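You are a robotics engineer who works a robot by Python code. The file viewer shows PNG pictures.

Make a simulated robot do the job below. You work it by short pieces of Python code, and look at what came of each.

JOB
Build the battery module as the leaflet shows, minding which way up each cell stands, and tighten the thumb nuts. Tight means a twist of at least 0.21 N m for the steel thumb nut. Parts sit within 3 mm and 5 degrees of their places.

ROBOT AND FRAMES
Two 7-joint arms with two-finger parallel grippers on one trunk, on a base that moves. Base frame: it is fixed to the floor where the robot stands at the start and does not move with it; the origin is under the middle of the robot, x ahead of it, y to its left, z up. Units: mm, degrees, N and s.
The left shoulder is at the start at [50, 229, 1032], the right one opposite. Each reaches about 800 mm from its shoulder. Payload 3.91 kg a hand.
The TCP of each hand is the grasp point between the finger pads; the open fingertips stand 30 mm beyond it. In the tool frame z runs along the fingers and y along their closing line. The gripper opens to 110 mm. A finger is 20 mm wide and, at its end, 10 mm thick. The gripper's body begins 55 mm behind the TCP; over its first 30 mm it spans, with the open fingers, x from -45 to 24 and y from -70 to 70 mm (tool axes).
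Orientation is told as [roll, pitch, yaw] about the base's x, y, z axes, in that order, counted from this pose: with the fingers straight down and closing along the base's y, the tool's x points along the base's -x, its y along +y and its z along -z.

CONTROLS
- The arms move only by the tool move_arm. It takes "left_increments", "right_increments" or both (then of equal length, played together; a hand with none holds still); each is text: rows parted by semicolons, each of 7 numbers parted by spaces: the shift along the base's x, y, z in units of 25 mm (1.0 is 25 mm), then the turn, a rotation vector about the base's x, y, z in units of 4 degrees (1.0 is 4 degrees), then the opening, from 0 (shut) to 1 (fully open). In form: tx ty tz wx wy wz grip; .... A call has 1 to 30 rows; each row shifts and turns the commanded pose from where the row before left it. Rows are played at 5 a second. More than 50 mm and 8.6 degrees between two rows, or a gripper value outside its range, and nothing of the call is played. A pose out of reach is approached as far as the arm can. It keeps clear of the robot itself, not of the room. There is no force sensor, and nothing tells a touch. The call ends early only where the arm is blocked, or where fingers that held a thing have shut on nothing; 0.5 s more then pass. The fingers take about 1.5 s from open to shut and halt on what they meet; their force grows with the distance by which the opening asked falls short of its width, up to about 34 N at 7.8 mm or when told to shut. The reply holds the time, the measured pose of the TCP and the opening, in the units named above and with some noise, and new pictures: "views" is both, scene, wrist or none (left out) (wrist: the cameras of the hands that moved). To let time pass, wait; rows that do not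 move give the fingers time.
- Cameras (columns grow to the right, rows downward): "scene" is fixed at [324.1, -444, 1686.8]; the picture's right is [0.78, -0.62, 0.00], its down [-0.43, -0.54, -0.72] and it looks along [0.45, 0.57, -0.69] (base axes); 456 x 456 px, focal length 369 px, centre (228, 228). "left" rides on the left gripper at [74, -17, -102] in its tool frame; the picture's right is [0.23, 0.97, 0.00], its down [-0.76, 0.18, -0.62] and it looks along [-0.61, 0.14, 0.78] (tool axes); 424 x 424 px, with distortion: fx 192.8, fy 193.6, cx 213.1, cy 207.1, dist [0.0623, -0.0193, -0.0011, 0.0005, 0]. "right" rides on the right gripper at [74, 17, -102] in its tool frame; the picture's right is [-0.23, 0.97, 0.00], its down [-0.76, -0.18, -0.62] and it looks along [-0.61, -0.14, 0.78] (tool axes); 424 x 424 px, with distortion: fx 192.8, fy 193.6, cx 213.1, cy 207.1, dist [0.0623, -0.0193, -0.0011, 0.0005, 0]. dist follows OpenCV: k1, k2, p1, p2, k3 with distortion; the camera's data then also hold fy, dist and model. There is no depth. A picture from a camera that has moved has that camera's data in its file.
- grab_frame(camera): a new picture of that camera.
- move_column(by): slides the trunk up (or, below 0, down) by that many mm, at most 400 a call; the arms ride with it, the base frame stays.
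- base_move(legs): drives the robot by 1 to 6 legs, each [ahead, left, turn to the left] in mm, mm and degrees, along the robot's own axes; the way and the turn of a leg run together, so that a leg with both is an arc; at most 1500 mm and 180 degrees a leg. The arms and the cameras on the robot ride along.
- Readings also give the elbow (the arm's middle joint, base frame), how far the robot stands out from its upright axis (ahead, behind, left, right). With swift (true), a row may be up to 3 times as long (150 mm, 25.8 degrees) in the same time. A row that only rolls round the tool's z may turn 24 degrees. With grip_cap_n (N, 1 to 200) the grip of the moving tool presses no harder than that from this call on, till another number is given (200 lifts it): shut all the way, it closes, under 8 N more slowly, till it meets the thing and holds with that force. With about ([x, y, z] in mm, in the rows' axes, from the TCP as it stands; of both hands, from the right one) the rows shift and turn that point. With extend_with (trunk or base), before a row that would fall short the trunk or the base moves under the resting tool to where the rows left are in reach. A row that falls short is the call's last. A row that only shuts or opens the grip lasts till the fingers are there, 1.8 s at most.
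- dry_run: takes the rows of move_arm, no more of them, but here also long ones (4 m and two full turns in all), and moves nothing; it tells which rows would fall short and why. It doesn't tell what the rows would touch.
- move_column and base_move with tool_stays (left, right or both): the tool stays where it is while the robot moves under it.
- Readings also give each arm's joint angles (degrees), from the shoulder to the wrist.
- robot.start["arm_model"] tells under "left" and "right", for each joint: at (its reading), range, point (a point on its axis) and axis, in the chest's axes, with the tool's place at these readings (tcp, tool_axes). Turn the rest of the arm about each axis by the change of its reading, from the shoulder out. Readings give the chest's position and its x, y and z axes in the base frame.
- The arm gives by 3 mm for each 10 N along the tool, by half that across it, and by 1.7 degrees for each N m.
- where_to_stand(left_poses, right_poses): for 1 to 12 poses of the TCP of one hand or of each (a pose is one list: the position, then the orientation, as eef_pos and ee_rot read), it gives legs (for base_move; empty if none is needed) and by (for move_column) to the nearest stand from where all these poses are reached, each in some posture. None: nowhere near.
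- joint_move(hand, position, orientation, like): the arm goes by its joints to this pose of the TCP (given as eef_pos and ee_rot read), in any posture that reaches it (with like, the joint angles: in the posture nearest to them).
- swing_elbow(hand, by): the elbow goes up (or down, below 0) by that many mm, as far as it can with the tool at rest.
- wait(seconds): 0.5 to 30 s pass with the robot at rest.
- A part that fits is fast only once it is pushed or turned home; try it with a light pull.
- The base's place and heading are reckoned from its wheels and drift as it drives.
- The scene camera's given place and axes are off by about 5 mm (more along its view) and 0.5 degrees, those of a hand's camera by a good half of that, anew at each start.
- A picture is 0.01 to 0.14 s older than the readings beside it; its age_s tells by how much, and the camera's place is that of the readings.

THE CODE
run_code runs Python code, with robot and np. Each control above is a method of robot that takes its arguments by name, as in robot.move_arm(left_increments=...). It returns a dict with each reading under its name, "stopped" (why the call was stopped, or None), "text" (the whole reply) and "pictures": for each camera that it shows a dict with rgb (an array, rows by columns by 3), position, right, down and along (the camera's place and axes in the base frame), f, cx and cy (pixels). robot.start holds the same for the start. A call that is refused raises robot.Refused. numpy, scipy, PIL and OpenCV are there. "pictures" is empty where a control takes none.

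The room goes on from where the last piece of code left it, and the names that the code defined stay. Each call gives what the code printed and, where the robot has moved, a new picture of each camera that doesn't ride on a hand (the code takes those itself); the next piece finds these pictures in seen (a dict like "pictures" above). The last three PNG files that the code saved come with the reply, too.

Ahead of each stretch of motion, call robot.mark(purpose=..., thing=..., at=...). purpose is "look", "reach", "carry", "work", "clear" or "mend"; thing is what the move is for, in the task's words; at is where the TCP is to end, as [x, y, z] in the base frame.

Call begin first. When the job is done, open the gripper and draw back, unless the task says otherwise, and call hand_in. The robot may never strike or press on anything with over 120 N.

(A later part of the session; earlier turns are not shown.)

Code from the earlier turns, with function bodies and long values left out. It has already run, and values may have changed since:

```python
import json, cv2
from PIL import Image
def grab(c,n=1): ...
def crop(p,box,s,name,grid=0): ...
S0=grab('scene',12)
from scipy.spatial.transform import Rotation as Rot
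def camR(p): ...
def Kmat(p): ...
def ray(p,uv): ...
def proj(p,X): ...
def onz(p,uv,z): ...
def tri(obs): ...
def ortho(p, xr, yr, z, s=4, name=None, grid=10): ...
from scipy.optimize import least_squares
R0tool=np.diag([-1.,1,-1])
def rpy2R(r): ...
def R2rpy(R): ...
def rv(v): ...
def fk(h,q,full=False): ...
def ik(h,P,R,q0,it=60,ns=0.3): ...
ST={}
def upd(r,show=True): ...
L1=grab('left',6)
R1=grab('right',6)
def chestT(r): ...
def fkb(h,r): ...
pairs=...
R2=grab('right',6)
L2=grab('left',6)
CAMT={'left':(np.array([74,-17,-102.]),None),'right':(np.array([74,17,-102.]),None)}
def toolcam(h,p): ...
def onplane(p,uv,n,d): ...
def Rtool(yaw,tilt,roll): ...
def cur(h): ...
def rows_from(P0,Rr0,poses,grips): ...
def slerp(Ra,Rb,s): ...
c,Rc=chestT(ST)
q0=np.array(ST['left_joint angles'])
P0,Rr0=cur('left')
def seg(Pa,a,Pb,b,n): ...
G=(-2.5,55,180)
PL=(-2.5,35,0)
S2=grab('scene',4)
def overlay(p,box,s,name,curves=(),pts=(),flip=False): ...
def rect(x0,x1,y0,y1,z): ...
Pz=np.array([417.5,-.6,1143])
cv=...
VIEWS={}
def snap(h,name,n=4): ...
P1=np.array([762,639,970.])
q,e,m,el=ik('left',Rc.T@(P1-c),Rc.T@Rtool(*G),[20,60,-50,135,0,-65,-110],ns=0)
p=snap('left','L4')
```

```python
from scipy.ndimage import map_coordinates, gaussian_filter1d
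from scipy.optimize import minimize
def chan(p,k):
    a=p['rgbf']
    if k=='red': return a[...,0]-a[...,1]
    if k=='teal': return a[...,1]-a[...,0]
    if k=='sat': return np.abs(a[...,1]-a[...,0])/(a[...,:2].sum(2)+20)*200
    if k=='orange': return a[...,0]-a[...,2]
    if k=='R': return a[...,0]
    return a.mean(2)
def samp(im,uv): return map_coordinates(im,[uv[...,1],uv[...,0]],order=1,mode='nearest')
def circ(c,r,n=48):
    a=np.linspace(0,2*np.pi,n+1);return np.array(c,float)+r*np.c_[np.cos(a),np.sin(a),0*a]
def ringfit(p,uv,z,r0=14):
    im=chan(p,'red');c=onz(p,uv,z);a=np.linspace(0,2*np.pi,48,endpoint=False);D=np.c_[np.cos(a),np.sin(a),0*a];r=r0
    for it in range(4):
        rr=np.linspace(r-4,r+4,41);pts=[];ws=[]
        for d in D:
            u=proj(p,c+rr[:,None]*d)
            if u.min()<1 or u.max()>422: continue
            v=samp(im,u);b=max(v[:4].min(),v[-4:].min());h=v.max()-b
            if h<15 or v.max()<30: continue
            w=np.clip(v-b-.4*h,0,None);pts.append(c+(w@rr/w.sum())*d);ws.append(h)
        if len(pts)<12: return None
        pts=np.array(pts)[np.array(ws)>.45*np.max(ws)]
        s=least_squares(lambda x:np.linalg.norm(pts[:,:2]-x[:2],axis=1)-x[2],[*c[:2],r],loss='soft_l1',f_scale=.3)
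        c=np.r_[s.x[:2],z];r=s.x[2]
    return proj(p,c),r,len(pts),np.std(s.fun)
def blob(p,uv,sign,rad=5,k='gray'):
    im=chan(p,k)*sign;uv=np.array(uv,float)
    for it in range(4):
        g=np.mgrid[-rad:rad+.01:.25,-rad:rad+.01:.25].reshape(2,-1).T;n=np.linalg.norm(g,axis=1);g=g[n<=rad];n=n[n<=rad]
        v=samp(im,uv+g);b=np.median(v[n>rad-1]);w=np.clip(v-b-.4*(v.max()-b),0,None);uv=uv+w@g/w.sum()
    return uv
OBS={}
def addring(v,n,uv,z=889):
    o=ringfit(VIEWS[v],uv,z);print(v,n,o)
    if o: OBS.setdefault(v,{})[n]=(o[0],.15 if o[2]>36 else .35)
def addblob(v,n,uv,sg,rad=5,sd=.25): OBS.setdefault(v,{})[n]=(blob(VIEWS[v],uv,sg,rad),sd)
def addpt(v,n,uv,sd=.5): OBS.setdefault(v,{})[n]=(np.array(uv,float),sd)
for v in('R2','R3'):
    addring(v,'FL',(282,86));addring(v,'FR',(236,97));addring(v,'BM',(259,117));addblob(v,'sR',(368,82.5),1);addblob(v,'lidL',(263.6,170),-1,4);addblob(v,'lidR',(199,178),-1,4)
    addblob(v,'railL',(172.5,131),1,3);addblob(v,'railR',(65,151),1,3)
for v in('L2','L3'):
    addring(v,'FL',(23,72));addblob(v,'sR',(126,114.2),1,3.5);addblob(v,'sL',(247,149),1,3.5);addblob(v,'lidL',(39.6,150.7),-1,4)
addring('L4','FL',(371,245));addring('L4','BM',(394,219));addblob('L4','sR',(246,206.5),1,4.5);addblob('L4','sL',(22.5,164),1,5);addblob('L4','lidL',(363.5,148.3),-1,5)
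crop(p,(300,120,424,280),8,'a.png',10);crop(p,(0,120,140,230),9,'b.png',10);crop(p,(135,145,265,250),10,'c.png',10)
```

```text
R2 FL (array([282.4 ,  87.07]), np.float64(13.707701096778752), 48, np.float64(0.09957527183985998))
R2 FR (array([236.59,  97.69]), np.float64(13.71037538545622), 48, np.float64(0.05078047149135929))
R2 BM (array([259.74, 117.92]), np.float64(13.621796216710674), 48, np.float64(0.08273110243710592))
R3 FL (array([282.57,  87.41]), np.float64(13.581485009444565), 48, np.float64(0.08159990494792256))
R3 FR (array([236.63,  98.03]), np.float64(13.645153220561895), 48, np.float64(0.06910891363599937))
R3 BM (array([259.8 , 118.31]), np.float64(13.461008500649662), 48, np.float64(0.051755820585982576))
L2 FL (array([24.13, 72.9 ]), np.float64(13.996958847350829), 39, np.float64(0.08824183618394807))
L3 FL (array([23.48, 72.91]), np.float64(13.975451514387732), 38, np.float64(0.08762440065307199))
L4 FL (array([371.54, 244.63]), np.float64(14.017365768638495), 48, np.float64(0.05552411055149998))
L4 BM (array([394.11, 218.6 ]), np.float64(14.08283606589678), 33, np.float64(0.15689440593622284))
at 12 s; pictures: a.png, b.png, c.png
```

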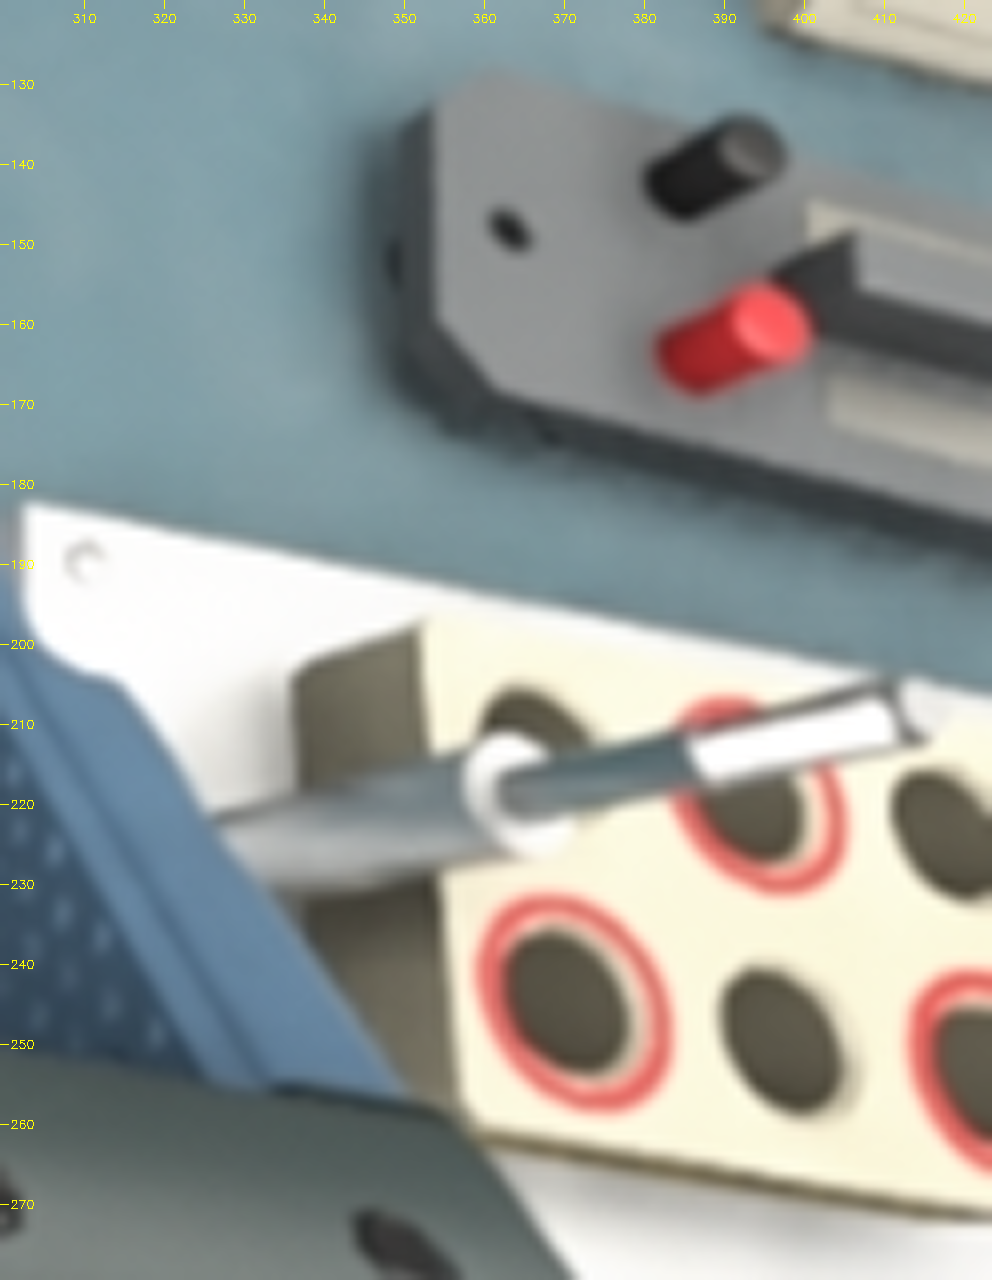

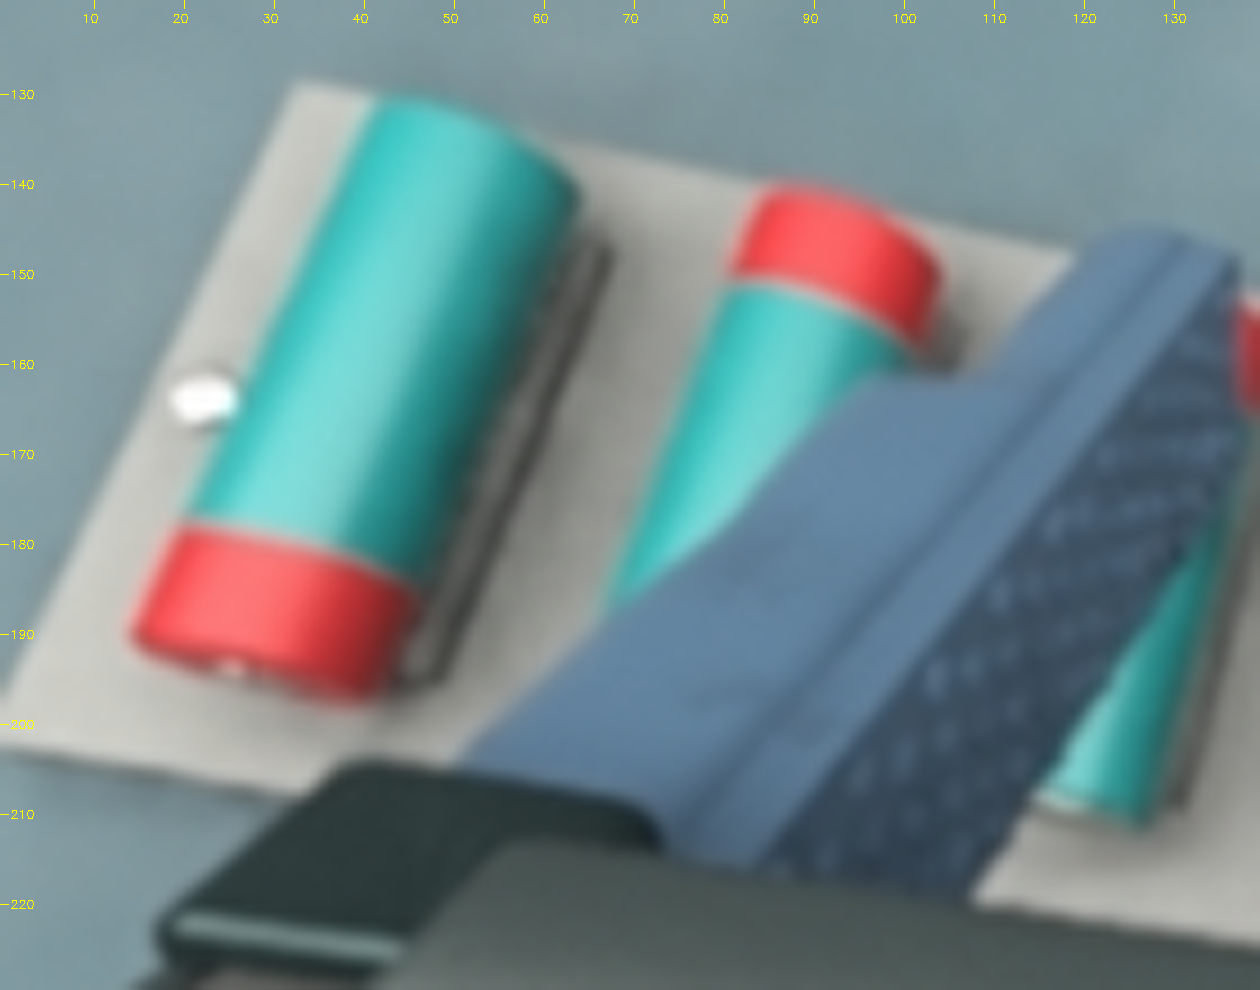

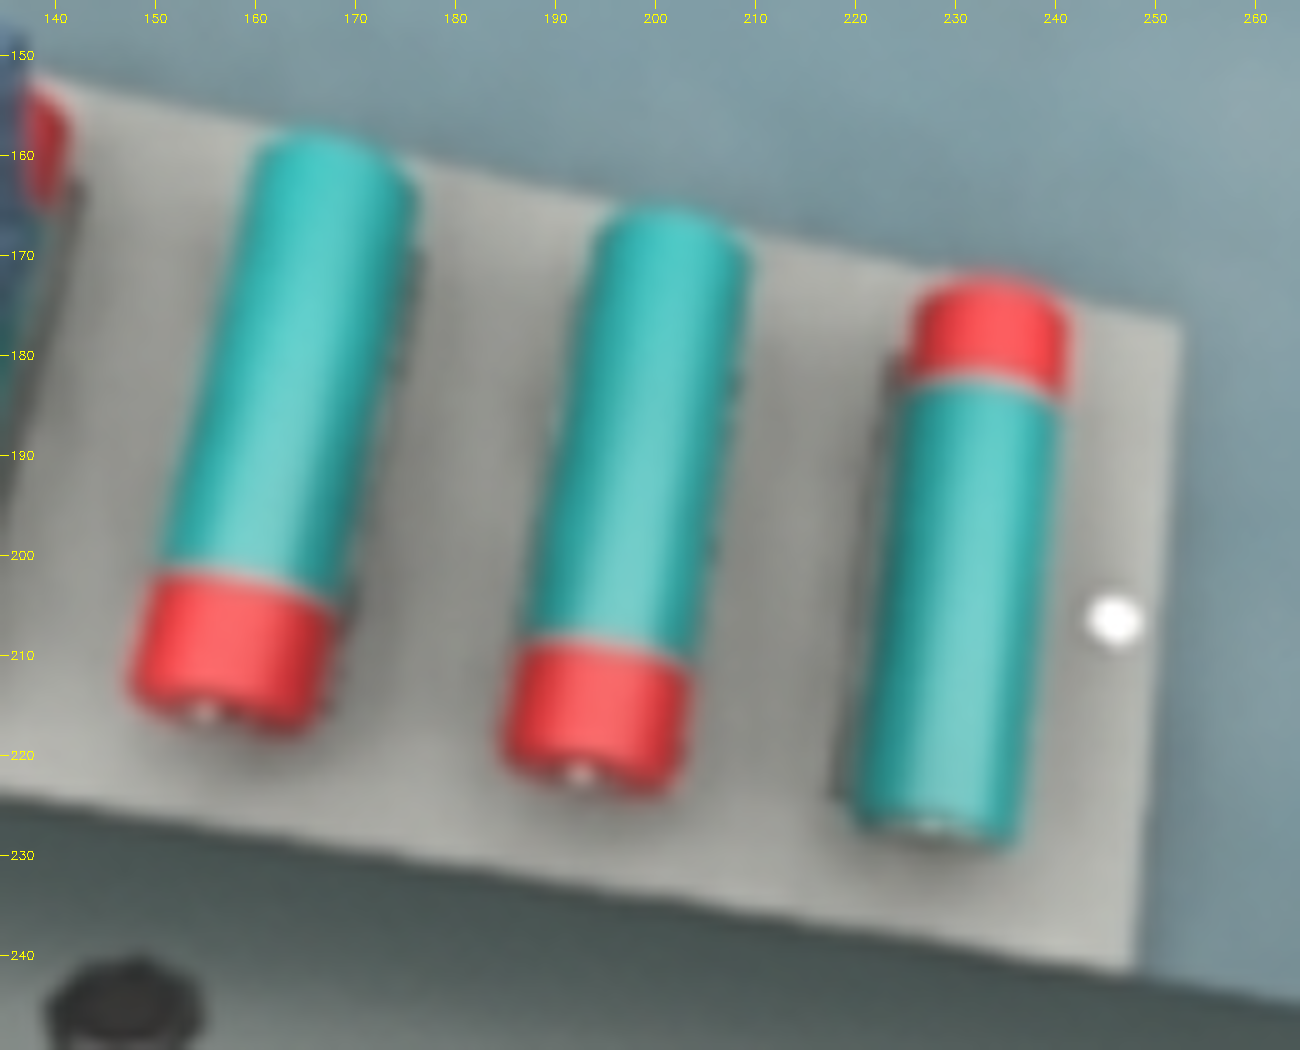

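```python
addpt('L4','tBR',(252.7,176.7));addpt('L4','tFR',(247.8,242.2));addpt('L4','tBL',(32.3,128.2));addpt('L4','bBL',(302,182.2));addpt('L4','hBL',(351.8,197.3),.8)
addpt('L4','redtop',(395.8,160));addpt('L4','postL',(414.7,208.3));addpt('L4','shL',(364.3,218.6));addpt('L4','hanFL',(406.7,155.8))
# picks made on L1/R1, carried over by the image shift
def shiftbetween(a,b,uv,w=14):
    u,v=int(np.clip(uv[0],w,423-w)),int(np.clip(uv[1],w,423-w))
    A=a['rgbf'].mean(2).astype(np.float32)[v-w:v+w,u-w:u+w];B=b['rgbf'].mean(2).astype(np.float32)[v-w:v+w,u-w:u+w]
    _,W=cv2.findTransformECC(A,B,np.eye(2,3,dtype=np.float32),cv2.MOTION_TRANSLATION);return W[:,2]
mp={'baseFL':'bFL','baseBL':'bBL','posttopL':'postL','shoulderL':'shL','redtop':'redtop','trayFR':'tFR','trayBR':'tBR','holderBL':'hBL','handleFL':'hanFL'}
for k,n in mp.items():
    a,b=pairs[k]
    addpt('R3',n,a+shiftbetween(R1,VIEWS['R3'],a));addpt('L3',n,b+shiftbetween(L1,VIEWS['L3'],b))
addpt('L3','tBL',(242.7,166.8)+shiftbetween(L1,VIEWS['L3'],(242,166)),.8)
FOBS={'left':dict(c=[((1,-1),(137.2,147.6)),((-1,-1),(137.6,171.6)),((1,1),(282.6,178.8)),((-1,1),(272.8,198.4))],e=[((-1,-1),(107.3,219.5)),((-1,1),(290.3,240))]),
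      'right':dict(c=[((1,-1),(144.6,178.5)),((-1,-1),(154.5,197.2)),((1,1),(286,148.3)),((-1,1),(285.5,171.2))],e=[((-1,-1),(136.5,240)),((-1,1),(311.8,215.3))])}
def pj(p,pos,R,X):
    c=(np.atleast_2d(X)-pos)@R;d=p['dist']
    x=c[:,0]/c[:,2];y=c[:,1]/c[:,2];r2=x*x+y*y;k=1+d[0]*r2+d[1]*r2*r2
    return np.c_[(x*k+2*d[2]*x*y+d[3]*(r2+2*x*x))*p['f']+p['cx'],(y*k+d[2]*(r2+2*y*y)+2*d[3]*x*y)*p['fy']+p['cy']]
rod=lambda v:cv2.Rodrigues(np.radians(np.array(v,float)))[0]
HOLE={'FL':(-1,1),'FM':(-1,0),'FR':(-1,-1),'BL':(1,1),'BM':(1,0),'BR':(1,-1)}
def holeP(H,n):
    i,j=HOLE[n];return np.r_[H[:3]]+rod([0,0,H[3]])@np.array([i*H[4]/2,j*H[4],0])
PTS={};CAL={'left':np.zeros(6),'right':np.zeros(6)};DV={};HP=np.array([780,395,889,-2.4,36.]);FW=np.array([9.6,55.05,30.])
def vpose(p,cal,dv):
    R=p.setdefault('_R',camR(p));return p['position']+R@cal[:3]+dv[:3],rod(dv[3:])@R@rod(cal[3:])
def bundle(vs,sp=.6,sr=.1,show=True):
    global HP,FW
    cnt={}
    for v in vs:
        for n in OBS[v]: cnt.setdefault(n,[]).append(v)
    names=[n for n in cnt if n not in HOLE and np.ptp([VIEWS[v]['position'] for v in cnt[n]],axis=0).max()>20]
    for n in names:
        if n not in PTS: PTS[n]=tri([(VIEWS[v],OBS[v][n][0]) for v in cnt[n]])[0]
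    x0=np.r_[CAL['left'],CAL['right'],HP,FW,np.concatenate([DV.get(v,np.zeros(6)) for v in vs]),np.concatenate([PTS[n] for n in names])]
    def un(x):
        return {'left':x[:6],'right':x[6:12]},x[12:17],x[17:20],dict(zip(vs,x[20:20+6*len(vs)].reshape(-1,6))),dict(zip(names,x[20+6*len(vs):].reshape(-1,3)))
    def res(x,rep=False):
        cal,H,fw,dv,P=un(x);P=dict(P);P.update({n:holeP(H,n) for n in HOLE});o=[(fw-[9.7,55.05,30])/[.4,.2,.4]]
        for h in cal:
            o.append(cal[h]/[2,2,2,.35,.35,.35]);t,R=CAMT[h];pos=t+R@cal[h][:3];Rc_=R@rod(cal[h][3:])
            for (i,j),uv in FOBS[h]['c']: o.append((pj(L2,pos,Rc_,[i*fw[0],j*fw[1],fw[2]])[0]-uv)/.35)
            for (i,j),uv in FOBS[h]['e']:
                u=pj(L2,pos,Rc_,[[i*fw[0],j*fw[1],-12],[i*fw[0],j*fw[1],-28]]);d=u[1]-u[0];d/=np.linalg.norm(d);w=uv-u[0];o.append([(d[0]*w[1]-d[1]*w[0])/.35])
        if rep: print('finger',np.concatenate(o))
        for v in vs:
            p=VIEWS[v];pos,R=vpose(p,cal[p['hand']],dv[v]);o.append(dv[v]/[sp,sp,sp,sr,sr,sr])
            ns=[n for n in OBS[v] if n in P]
            if not ns: continue
            e=pj(p,pos,R,np.array([P[n] for n in ns]))-np.array([OBS[v][n][0] for n in ns])
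            o.append((e/np.array([OBS[v][n][1] for n in ns])[:,None]).ravel())
            if rep: print(v,dv[v],'rms %.2f'%np.sqrt((e**2).mean()),{n:np.round(a,1).tolist() for n,a in zip(ns,e) if np.abs(a).max()>2*OBS[v][n][1]})
        for a,b in(('sL','sR'),('tFR','tBR'),('tBL','tBR'),('bFL','bBL'),('lidL','lidR'),('railL','railR'),('postL','postR')):
            if a in P and b in P: o.append([(P[a][2]-P[b][2])/.1])
        return np.concatenate(o)
    s=least_squares(res,x0,loss='soft_l1',f_scale=2,max_nfev=25)
    cal,HP,FW,dv,P=un(s.x);CAL.update(cal);DV.update(dv);PTS.update(P)
    if show:
        res(s.x,True);sd=np.sqrt(np.diag(np.linalg.inv(s.jac.T@s.jac)))
        print('cal',cal,'\nHP',HP,sd[12:17],'FW',FW,'cost',s.cost,len(s.fun)-len(x0))
        if show>1: print({n:np.round(P[n],1).tolist() for n in P})
def cv_(v,use_dv=True):
    p=VIEWS[v];q=dict(p);pos,R=vpose(p,CAL[p['hand']],DV.get(v,np.zeros(6)) if use_dv else np.zeros(6))
    q['position']=pos;q['right'],q['down'],q['along']=R.T;q['_R']=R;return q
def tcam(v):
    p=VIEWS[v];h=p['hand'];q=dict(p);t,R=CAMT[h];q['position']=t+R@CAL[h][:3];q['_R']=R@rod(CAL[h][3:]);q['right'],q['down'],q['along']=q['_R'].T;return q
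def toolpose(v,use_dv=True):
    a=cv_(v,use_dv);b=tcam(v);R=a['_R']@b['_R'].T;return a['position']-R@b['position'],R
bundle(['L2','L3','L4','R2','R3'],show=2)
P,R=toolpose('L4');print(P,R2rpy(R));P,R=toolpose('L4',False);print(P,R2rpy(R))
```

```text
finger [-0.64 -0.    0.22  0.64  0.4   0.53 -0.43 -0.17  0.21  0.12 -0.23  0.43 -0.55  1.51  0.89  0.18 -0.19 -0.21 -0.98 -0.05  1.36 -1.8   0.22 -0.3  -0.45  0.13
  0.16 -0.19  0.34 -1.11 -0.28 -0.24  0.48  0.33  0.9 ]
L2 [ 0.04 -0.05  0.13 -0.03 -0.02 -0.  ] rms 0.06 {}
L3 [ 0.14 -0.4  -0.14 -0.04 -0.    0.04] rms 0.24 {}
L4 [ 0.11  0.31 -0.27  0.05  0.02  0.04] rms 0.28 {'BM': [0.3, 1.2]}
R2 [-0.52 -0.2  -0.05 -0.02  0.09 -0.  ] rms 0.30 {'BM': [-0.0, -0.9]}
R3 [ 0.15  0.3   0.39  0.09 -0.04 -0.04] rms 0.40 {'BM': [0.0, -0.9], 'shL': [0.4, 1.6]}
cal {'left': array([ 1.28,  0.81,  1.07, -0.15, -0.06,  0.07]), 'right': array([-0.1 ,  2.71, -3.61,  0.08, -0.11, -0.16])} 
HP [777.78 394.93 888.36  -2.43  36.2 ] [0.67 0.68 1.11 0.2  0.15] FW [ 9.45 55.05 30.09] cost 45.33295723350581 82
{'sR': [796.2, 576.0, 858.2], 'sL': [808.0, 831.5, 858.2], 'lidL': [911.7, 397.6, 865.9], 'bFL': [723.9, 502.7, 859.9], 'bBL': [842.8, 496.8, 859.9], 'postL': [781.6, 466.5, 960.0], 'shL': [782.3, 464.5, 913.4], 'redtop': [889.6, 363.2, 880.0], 'tFR': [751.3, 571.5, 855.8], 'tBR': [840.9, 567.9, 855.8], 'hBL': [818.3, 448.5, 886.9], 'hanFL': [900.0, 343.8, 880.6], 'tBL': [853.7, 836.9, 855.8]}
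[761.17 639.37 970.27] [ -0.19  55.12 177.24]
[761.08 638.93 970.56] [ -0.11  55.14 177.26]
at 12 s; pictures: none, as the robot has not moved
```

```python
import inspect
def holeP(H,n):
    i,j=HOLE[n];return np.r_[H[:3]]+rod([0,0,H[3]])@np.array([i*H[5]/2,j*H[4],0])
HP=np.r_[HP[:5],38.]
def bundle(vs,sp=.5,sr=.08,show=True,fixcal=False):
    global HP,FW
    cnt={}
    for v in vs:
        for n in OBS[v]: cnt.setdefault(n,[]).append(v)
    names=[n for n in cnt if n not in HOLE and np.ptp([VIEWS[v]['position'] for v in cnt[n]],axis=0).max()>20]
    for n in names:
        if n not in PTS: PTS[n]=tri([(VIEWS[v],OBS[v][n][0]) for v in cnt[n]])[0]
    x0=np.r_[CAL['left'],CAL['right'],HP,FW,np.concatenate([DV.get(v,np.zeros(6)) for v in vs]),np.concatenate([PTS[n] for n in names])]
    def un(x):
        return {'left':x[:6],'right':x[6:12]},x[12:18],x[18:21],dict(zip(vs,x[21:21+6*len(vs)].reshape(-1,6))),dict(zip(names,x[21+6*len(vs):].reshape(-1,3)))
    def res(x,rep=False):
        cal,H,fw,dv,P=un(x);P=dict(P);P.update({n:holeP(H,n) for n in HOLE});o=[(fw-[9.7,55.05,30])/[.4,.2,.4]]
        for h in cal:
            o.append(cal[h]/[2,2,2,.35,.35,.35]);t,R=CAMT[h];pos=t+R@cal[h][:3];Rc_=R@rod(cal[h][3:])
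            for (i,j),uv in FOBS[h]['c']: o.append((pj(L2,pos,Rc_,[i*fw[0],j*fw[1],fw[2]])[0]-uv)/.35)
            for (i,j),uv in FOBS[h]['e']:
                u=pj(L2,pos,Rc_,[[i*fw[0],j*fw[1],-12],[i*fw[0],j*fw[1],-28]]);d=u[1]-u[0];d/=np.linalg.norm(d);w=uv-u[0];o.append([(d[0]*w[1]-d[1]*w[0])/.35])
        for v in vs:
            p=VIEWS[v];pos,R=vpose(p,cal[p['hand']],dv[v]);o.append(dv[v]/[sp,sp,sp,sr,sr,sr])
            ns=[n for n in OBS[v] if n in P]
            if not ns: continue
            e=pj(p,pos,R,np.array([P[n] for n in ns]))-np.array([OBS[v][n][0] for n in ns])
            o.append((e/np.array([OBS[v][n][1] for n in ns])[:,None]).ravel())
            if rep: print(v,dv[v],'rms %.2f'%np.sqrt((e**2).mean()),{n:np.round(a,1).tolist() for n,a in zip(ns,e) if np.abs(a).max()>2*OBS[v][n][1]})
        for a,b in(('sL','sR'),('tFR','tBR'),('tBL','tBR'),('bFL','bBL'),('bFR','bBL'),('bBR','bBL'),('lidL','lidR'),('railL','railR'),('postL','postR')):
            if a in P and b in P: o.append([(P[a][2]-P[b][2])/.1])
        return np.concatenate(o)
    s=least_squares(res,x0,loss='soft_l1',f_scale=2,max_nfev=12)
    cal,HP,FW,dv,P=un(s.x);CAL.update(cal);DV.update(dv);PTS.update(P)
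    if show:
        res(s.x,True);sd=np.sqrt(np.diag(np.linalg.inv(s.jac.T@s.jac)))
        print('cal',cal,'\nHP',HP,sd[12:18],'FW',FW,'cost',s.cost,len(s.fun)-len(x0))
        if show>1: print({n:np.round(P[n],1).tolist() for n in P})
BV=['L2','L3','L4','R2','R3'];bundle(BV,show=2)
def unit(v): return np.array(v,float)/np.linalg.norm(v)
def cylpts(p,A,d,r,spec):
    # spec rows: (kind,s,t): kind 0 side (t=+-1) ; kind 1 circle (t=angle from the camera-facing direction)
    w=p['position']-A;w=w-(w@d)*d;D=np.linalg.norm(w);e1=w/D;e2=np.cross(d,e1)
    k,s,t=np.array(spec,float).T;ang=np.where(k==0,t*np.arccos(r/D),t)
    N=np.cos(ang)[:,None]*e1+np.sin(ang)[:,None]*e2
    X=A+s[:,None]*d+r*N
    T=np.where((k==0)[:,None],d,np.cross(d,N));O=np.where((k==0)[:,None],N,d)
    return X,T,O
def PJ(p,X): return pj(p,p['position'],p['_R'],X)
def edges(p,im,X,T,O,sg,w=3,thr=4):
    u=PJ(p,X);t=PJ(p,X+.2*T)-u;t/=np.linalg.norm(t,axis=1)[:,None];n=np.c_[-t[:,1],t[:,0]]
    n*=np.sign(((PJ(p,X+.2*O)-u)*n).sum(1))[:,None]
    ss=np.arange(-w-1.5,w+1.51,.25);v=samp(im,u[:,None]+ss[None,:,None]*n[:,None])
    g=gaussian_filter1d(v,2.5,axis=1,order=1,mode='nearest')*4;g=np.abs(g) if sg==0 else g*sg
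    i=g[:,6:-6].argmax(1)+6;ar=np.arange(len(u));a,b,c_=g[ar,i-1],g[ar,i],g[ar,i+1]
    off=ss[i]+.25*np.clip((a-c_)/(2*(a-2*b+c_)-1e-9),-1,1)
    ok=(b>thr)&(i>6)&(i<len(ss)-7)&(u.min(1)>2)&(u.max(1)<421)
    return u+off[:,None]*n,n,ok
def cellspecs(L,band,rednear,smin=0,smax=99):
    sb=band if rednear else L-band
    ar=np.radians(np.linspace(-55,55,9));o=[]
    ss=[s for s in np.arange(3,68,2.5) if smin<s<smax and abs(s-(14 if rednear else 56))>3.5]
    o.append(('sat',-1,[(0,s,t) for s in ss for t in(1,-1)]))
    o.append(('teal',1 if rednear else -1,[(1,sb,a) for a in ar]))
    o.append(('sat',-1,[(1,L,a) for a in ar]))
    return o
def fitcells(items,x0,mk,prior,it=3,w=3):
    # items: (camera,index,rednear,smin,smax); mk(x,i)->A,d,r,L,band
    x=np.array(x0,float)
    for k in range(it):
        M=[]
        for p,i,rn,s0,s1 in items:
            A,d,r,L,b=mk(x,i)
            for j,(ch,sg,sp) in enumerate(cellspecs(L,b,rn,s0,s1)):
                if j and not s0<sp[0][1]<s1: continue
                m,n,ok=edges(p,chan(p,ch),*cylpts(p,A,d,r,sp),sg,w=w if k==0 else 2);M.append((p,i,rn,s0,s1,j,m,n,ok))
        def res(x):
            o=[prior(x)]
            for p,i,rn,s0,s1,j,m,n,ok in M:
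                A,d,r,L,b=mk(x,i);X=cylpts(p,A,d,r,cellspecs(L,b,rn,s0,s1)[j][2])[0]
                o.append(((PJ(p,X)-m)*n).sum(1)[ok]/.5)
            return np.concatenate(o)
        s=least_squares(res,x,loss='cauchy',f_scale=1);x=s.x
    return x,np.median(np.abs(s.fun))*.5,len(s.fun)
RN=[0,1,1,0,0,1]
def mk(x,i):
    d=rod([0,0,x[1]])[:,0];return np.array([x[5+2*i],x[6+2*i],x[0]]),d,x[2],x[3],x[4]
x0=[866,-2.6,10.5,70,14]+[v for i in range(6) for v in(763+1.9*i,598.5+42.3*i)]
it_=[(cv_('L4'),i,RN[i],0,99) for i in(0,1,2,5)]+[(cv_('L3'),i,RN[i],0,99) for i in range(6)]+[(cv_('R3'),0,0,0,99)]
xc,e,n=fitcells(it_,x0,mk,lambda x:np.array([(x[3]-70)/3]));print(xc,e,n)
def cylcurves(A,d,r,L,p,b=None):
    a=np.linspace(0,2*np.pi,40);o=[cylpts(p,A,d,r,[(1,s,t) for t in a])[0] for s in([0,L]+([b] if b else []))]
    return o+[cylpts(p,A,d,r,[(0,0,t),(0,L,t)])[0] for t in(1,-1)]
q=cv_('L4');cs=sum([cylcurves(*mk(xc,i)[:4],q) for i in range(6)],[])
overlay(q,(135,145,265,250),10,'a.png',cs);overlay(q,(0,120,140,230),9,'b.png',cs)
ortho(q,(740,870),(560,850),PTS['tBR'][2],4.5,'c.png')
```

```text
L2 [ 0.02 -0.02  0.19 -0.02 -0.02 -0.  ] rms 0.06 {}
L3 [ 0.11 -0.29 -0.03 -0.03 -0.01  0.03] rms 0.24 {}
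L4 [ 0.16  0.18 -0.36  0.03  0.01  0.04] rms 0.16 {}
R2 [-0.52 -0.19 -0.1  -0.03  0.08 -0.  ] rms 0.05 {}
R3 [ 0.17  0.33  0.3   0.07 -0.04 -0.03] rms 0.35 {'shL': [0.4, 1.6]}
cal {'left': array([ 1.35,  0.8 ,  1.13, -0.14, -0.09,  0.05]), 'right': array([ 0.08,  2.57, -3.53,  0.03, -0.17, -0.16])} 
HP [778.69 394.64 887.94  -2.51  35.94  37.84] [0.62 0.6  1.03 0.18 0.13 0.2 ] FW [ 9.44 55.04 30.11] cost 20.806855898094604 81
{'sR': [796.5, 575.7, 857.6], 'sL': [808.2, 831.7, 857.6], 'lidL': [912.1, 397.2, 865.5], 'bFL': [724.1, 502.3, 859.5], 'bBL': [843.1, 496.5, 859.5], 'postL': [781.8, 466.2, 959.8], 'shL': [782.5, 464.2, 913.1], 'redtop': [889.9, 362.8, 879.7], 'tFR': [751.5, 571.2, 855.1], 'tBR': [841.3, 567.6, 855.2], 'hBL': [818.6, 448.1, 886.6], 'hanFL': [900.3, 343.3, 880.3], 'tBL': [854.1, 837.2, 855.2]}
[866.71  -2.64   9.77  67.33  13.1  764.35 600.58 765.99 642.51 767.98 684.39 769.93 726.46 771.98 768.39 773.83 810.27] 0.11922599356406312 705
at 12 s; pictures: a.png, b.png, c.png
```

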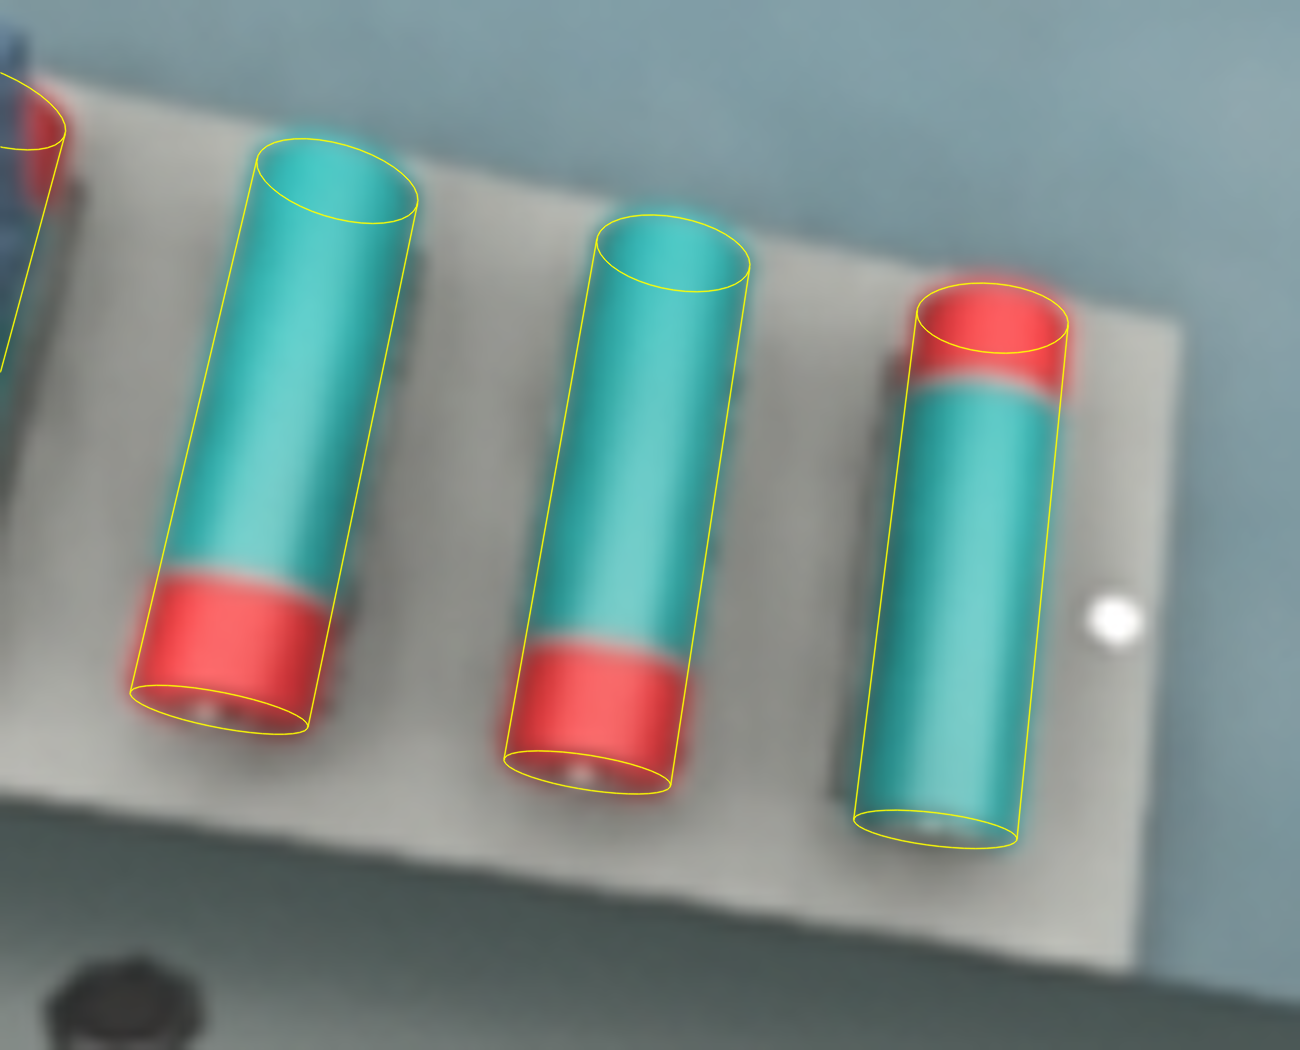

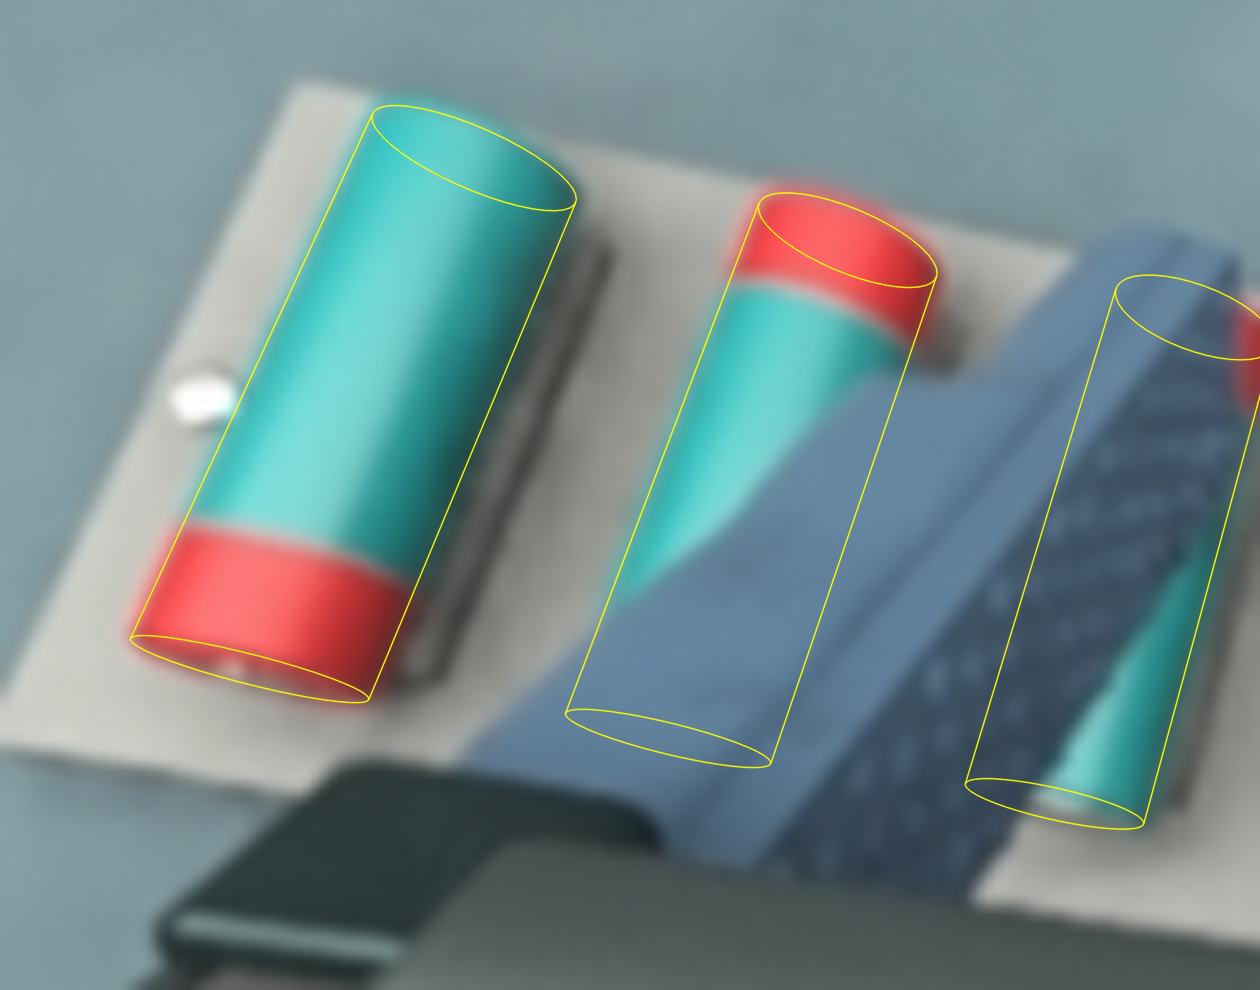

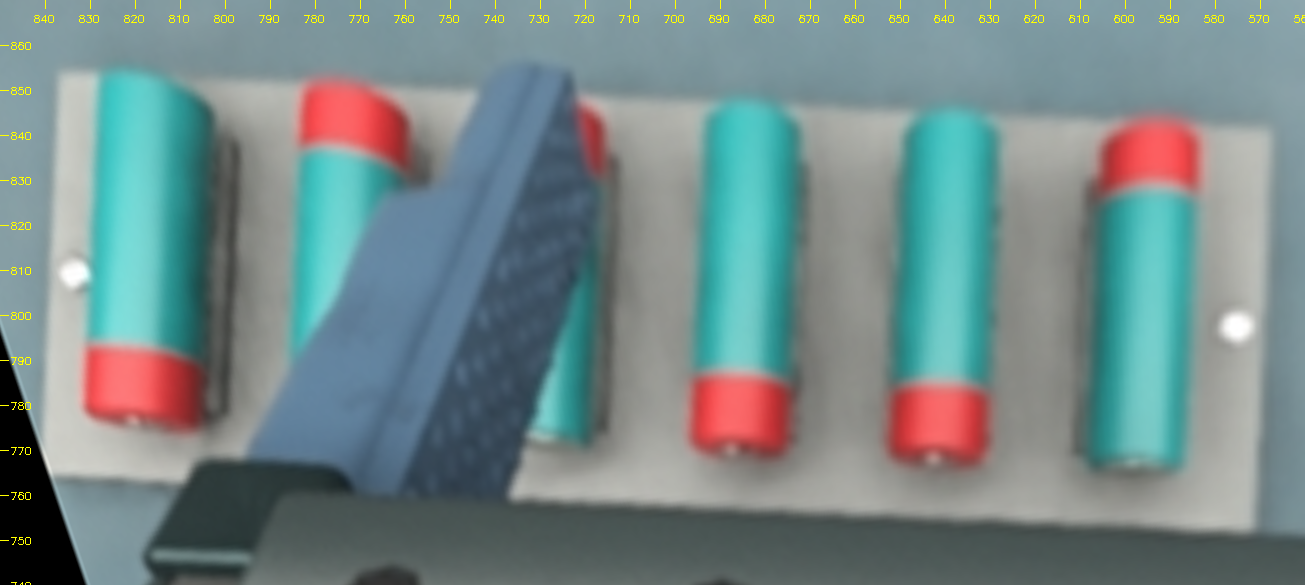

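```python
CMD={'left':np.array([762,639,970,-2.5,55,180.]),'right':np.array([764.6,319.8,1142.4,-0.4,0,0.])}
GRIP={'left':110.,'right':110.}
def dense(W,blend):
    W=[np.array(w,float) for w in W];out=[W[0]]
    for i in range(1,len(W)):
        if i<len(W)-1:
            b=blend[i-1] if hasattr(blend,'__len__') else blend
            la=np.linalg.norm((W[i]-W[i-1])[:3]);lb=np.linalg.norm((W[i+1]-W[i])[:3])
            a=W[i]+(W[i-1]-W[i])*min(.5,b/max(la,1e-6));e=W[i]+(W[i+1]-W[i])*min(.5,b/max(lb,1e-6))
            p0=out[-1];out+=[p0+(a-p0)*s for s in np.linspace(0,1,21)[1:]]
            out+=[(1-s)**2*a+2*s*(1-s)*W[i]+s*s*e for s in np.linspace(0,1,21)[1:]]
        else:
            p0=out[-1];out+=[p0+(W[i]-p0)*s for s in np.linspace(0,1,21)[1:]]
    return np.array(out)
def timed(D,v=42,w=8.3,n=None,ramp=2):
    Rs=Rot.from_matrix(np.array([Rtool(*d[3:]) for d in D]))
    dp=np.linalg.norm(np.diff(D[:,:3],axis=0),axis=1);da=np.degrees((Rs[1:]*Rs[:-1].inv()).magnitude())
    S=np.r_[0,np.cumsum(np.maximum(np.maximum(dp/v,da/w),1e-9))]
    prof=lambda n:np.minimum(1,np.minimum(np.arange(1,n+1),np.arange(n,0,-1))/(ramp+1))
    if n is None:
        n=1
        while prof(n).sum()<S[-1]: n+=1
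    s=np.cumsum(prof(n));s=s/s[-1]*S[-1]
    return np.array([np.interp(s,S,D[:,k]) for k in range(6)]).T
def plan(h,W,blend=30,start=None,**k): return timed(dense([CMD[h] if start is None else start]+list(W),blend),**k)
def rowsof(h,T,g):
    return rows_from(CMD[h][:3],Rtool(*CMD[h][3:]),[(t[:3],Rtool(*t[3:])) for t in T],np.clip(np.array(g)/110,0,1))
def go(left=None,right=None,gl=None,gr=None,dry=False,show=True,**kw):
    T={h:np.array(t,float) for h,t in(('left',left),('right',right)) if t is not None};n=max(len(t) for t in T.values());Gs={}
    for h in T:
        g=gl if h=='left' else gr;g=GRIP[h] if g is None else g;g=list(g) if hasattr(g,'__len__') else [g]
        Gs[h]=g+[g[-1]]*(n-len(g));T[h]=np.r_[T[h],np.repeat(T[h][-1:],n-len(T[h]),0)]
    if dry:
        ix=np.unique(np.round(np.linspace(0,n-1,min(n,30))).astype(int))
        return robot.dry_run(**{h+'_increments':rowsof(h,T[h][ix],np.array(Gs[h])[ix]) for h in T})['text']
    for a in range(0,n,30):
        r=robot.move_arm(**{h+'_increments':rowsof(h,T[h][a:a+30],Gs[h][a:a+30]) for h in T},**kw)
        for h in T: CMD[h]=T[h][a:a+30][-1].copy();GRIP[h]=Gs[h][a:a+30][-1]
        upd(r,False)
        if r['stopped']: print('STOPPED',r['text']);break
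    if show: upd(r,True if len(T)==2 else list(T)[0])
    return r
def fake(h,X,v):
    q=tcam(v);R=Rtool(*X[3:]);q['position']=np.array(X[:3])+R@q['position'];q['_R']=R@q['_R'];q['right'],q['down'],q['along']=q['_R'].T;return q
hc=lambda r=11.5:[circ(holeP(HP,n),r) for n in HOLE]
RW=[835,215,985,65,12,0]
overlay(fake('right',RW,'R3'),(0,0,424,424),2,'a.png',hc())
RW2=[815,225,975,80,15,0]
overlay(fake('right',RW2,'R3'),(0,0,424,424),2,'b.png',hc())
for w in(RW,RW2):
    T=plan('right',[w]);print(len(T),go(right=T,dry=True),fake('right',w,'R3')['position'])
GA=(-2.6,55,180)
def grasp_pose(i,dz=0):
    d=rod([0,0,-2.6])[:,0];C1=np.array([xc[5+2*i],xc[6+2*i],860.3+dz])+13.5*d
    return np.r_[C1-Rtool(*GA)@[-10,0,30],GA]
print(grasp_pose(1))
```

```text
11 right hand would fall short: row 10, 11 (row 10: joint 7 at its end (1 is at the shoulder); short by 15.0 mm and 5.0 degrees; another posture of the arm reaches the last pose; with extend_with the robot looks for a place from which the rows are in reach) [ 779.48  136.45 1073.62]
12 right hand would fall short: row 10, 11, 12 (row 10: joint 7 at its end (1 is at the shoulder); short by 20.0 mm and 8.0 degrees; another posture of the arm reaches the last pose; with extend_with the robot looks for a place from which the rows are in reach) [ 780.92  130.31 1058.55]
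[760.66 642.75 885.7   -2.6   55.   180.  ]
at 12 s; pictures: scene, a.png, b.png
```

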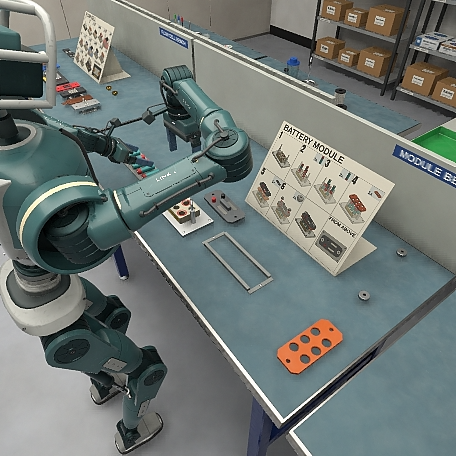

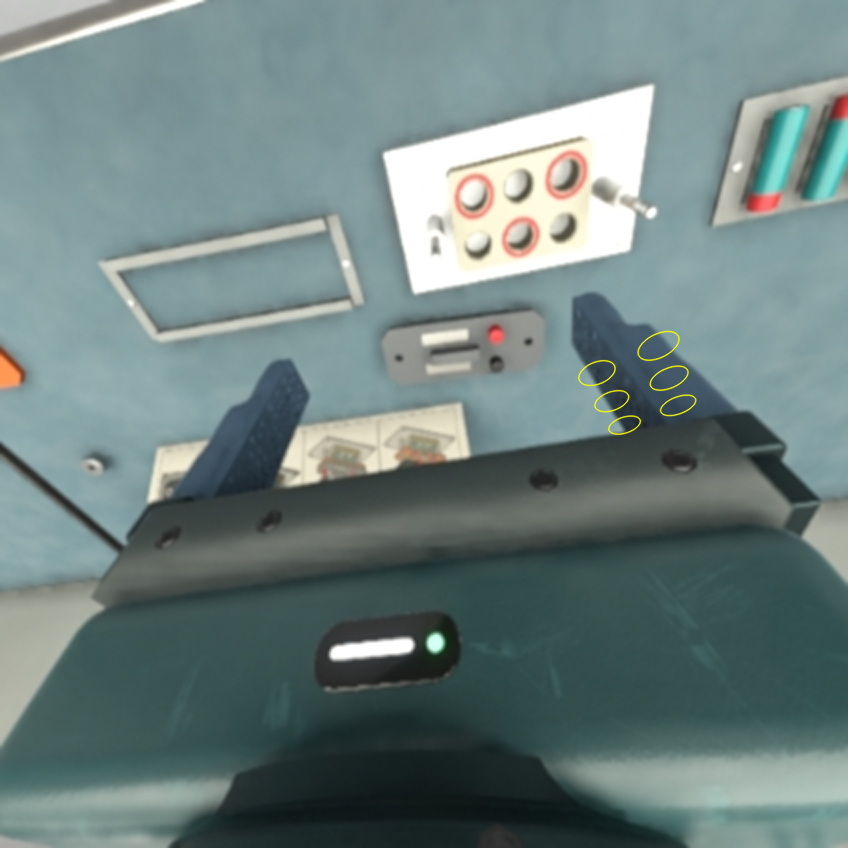

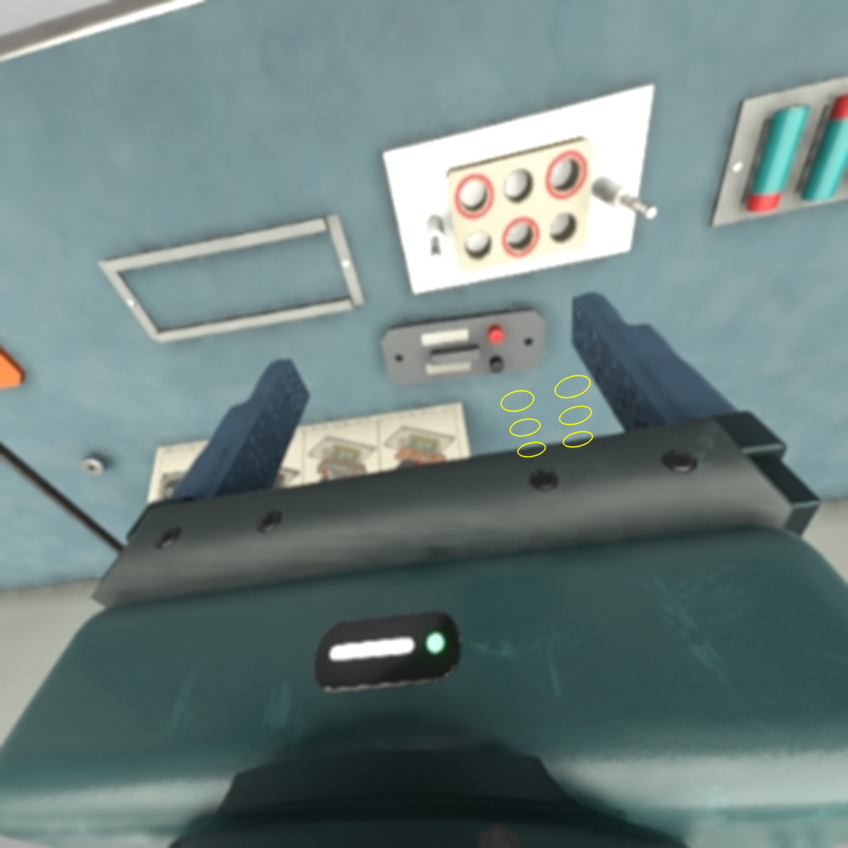

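```python
g=grasp_pose(1)
robot.mark(purpose='reach',thing='cell',at=g[:3].tolist())
T=plan('left',[grasp_pose(1,19)],n=7)
go(left=T,gl=33)
p=snap('left','L5');crop(p,(0,0,424,424),3,'a.png',20)
P,R=toolpose('L5');print(CMD['left'],P,R2rpy(R))
```

```text
t 14.5 stopped None
left [761.5, 644.3, 905.2] [-0.2, 55.0, 177.3] 32.4 [4.9, 77.5, -46.5, 126.9, -10.0, -43.6, -93.0] [418.6, 851.2, 1139.1]
[760.66 642.75 904.7   -2.6   55.   180.  ] [760.38 644.68 906.49] [ -0.02  55.16 177.27]
at 15 s; pictures: scene, a.png
```

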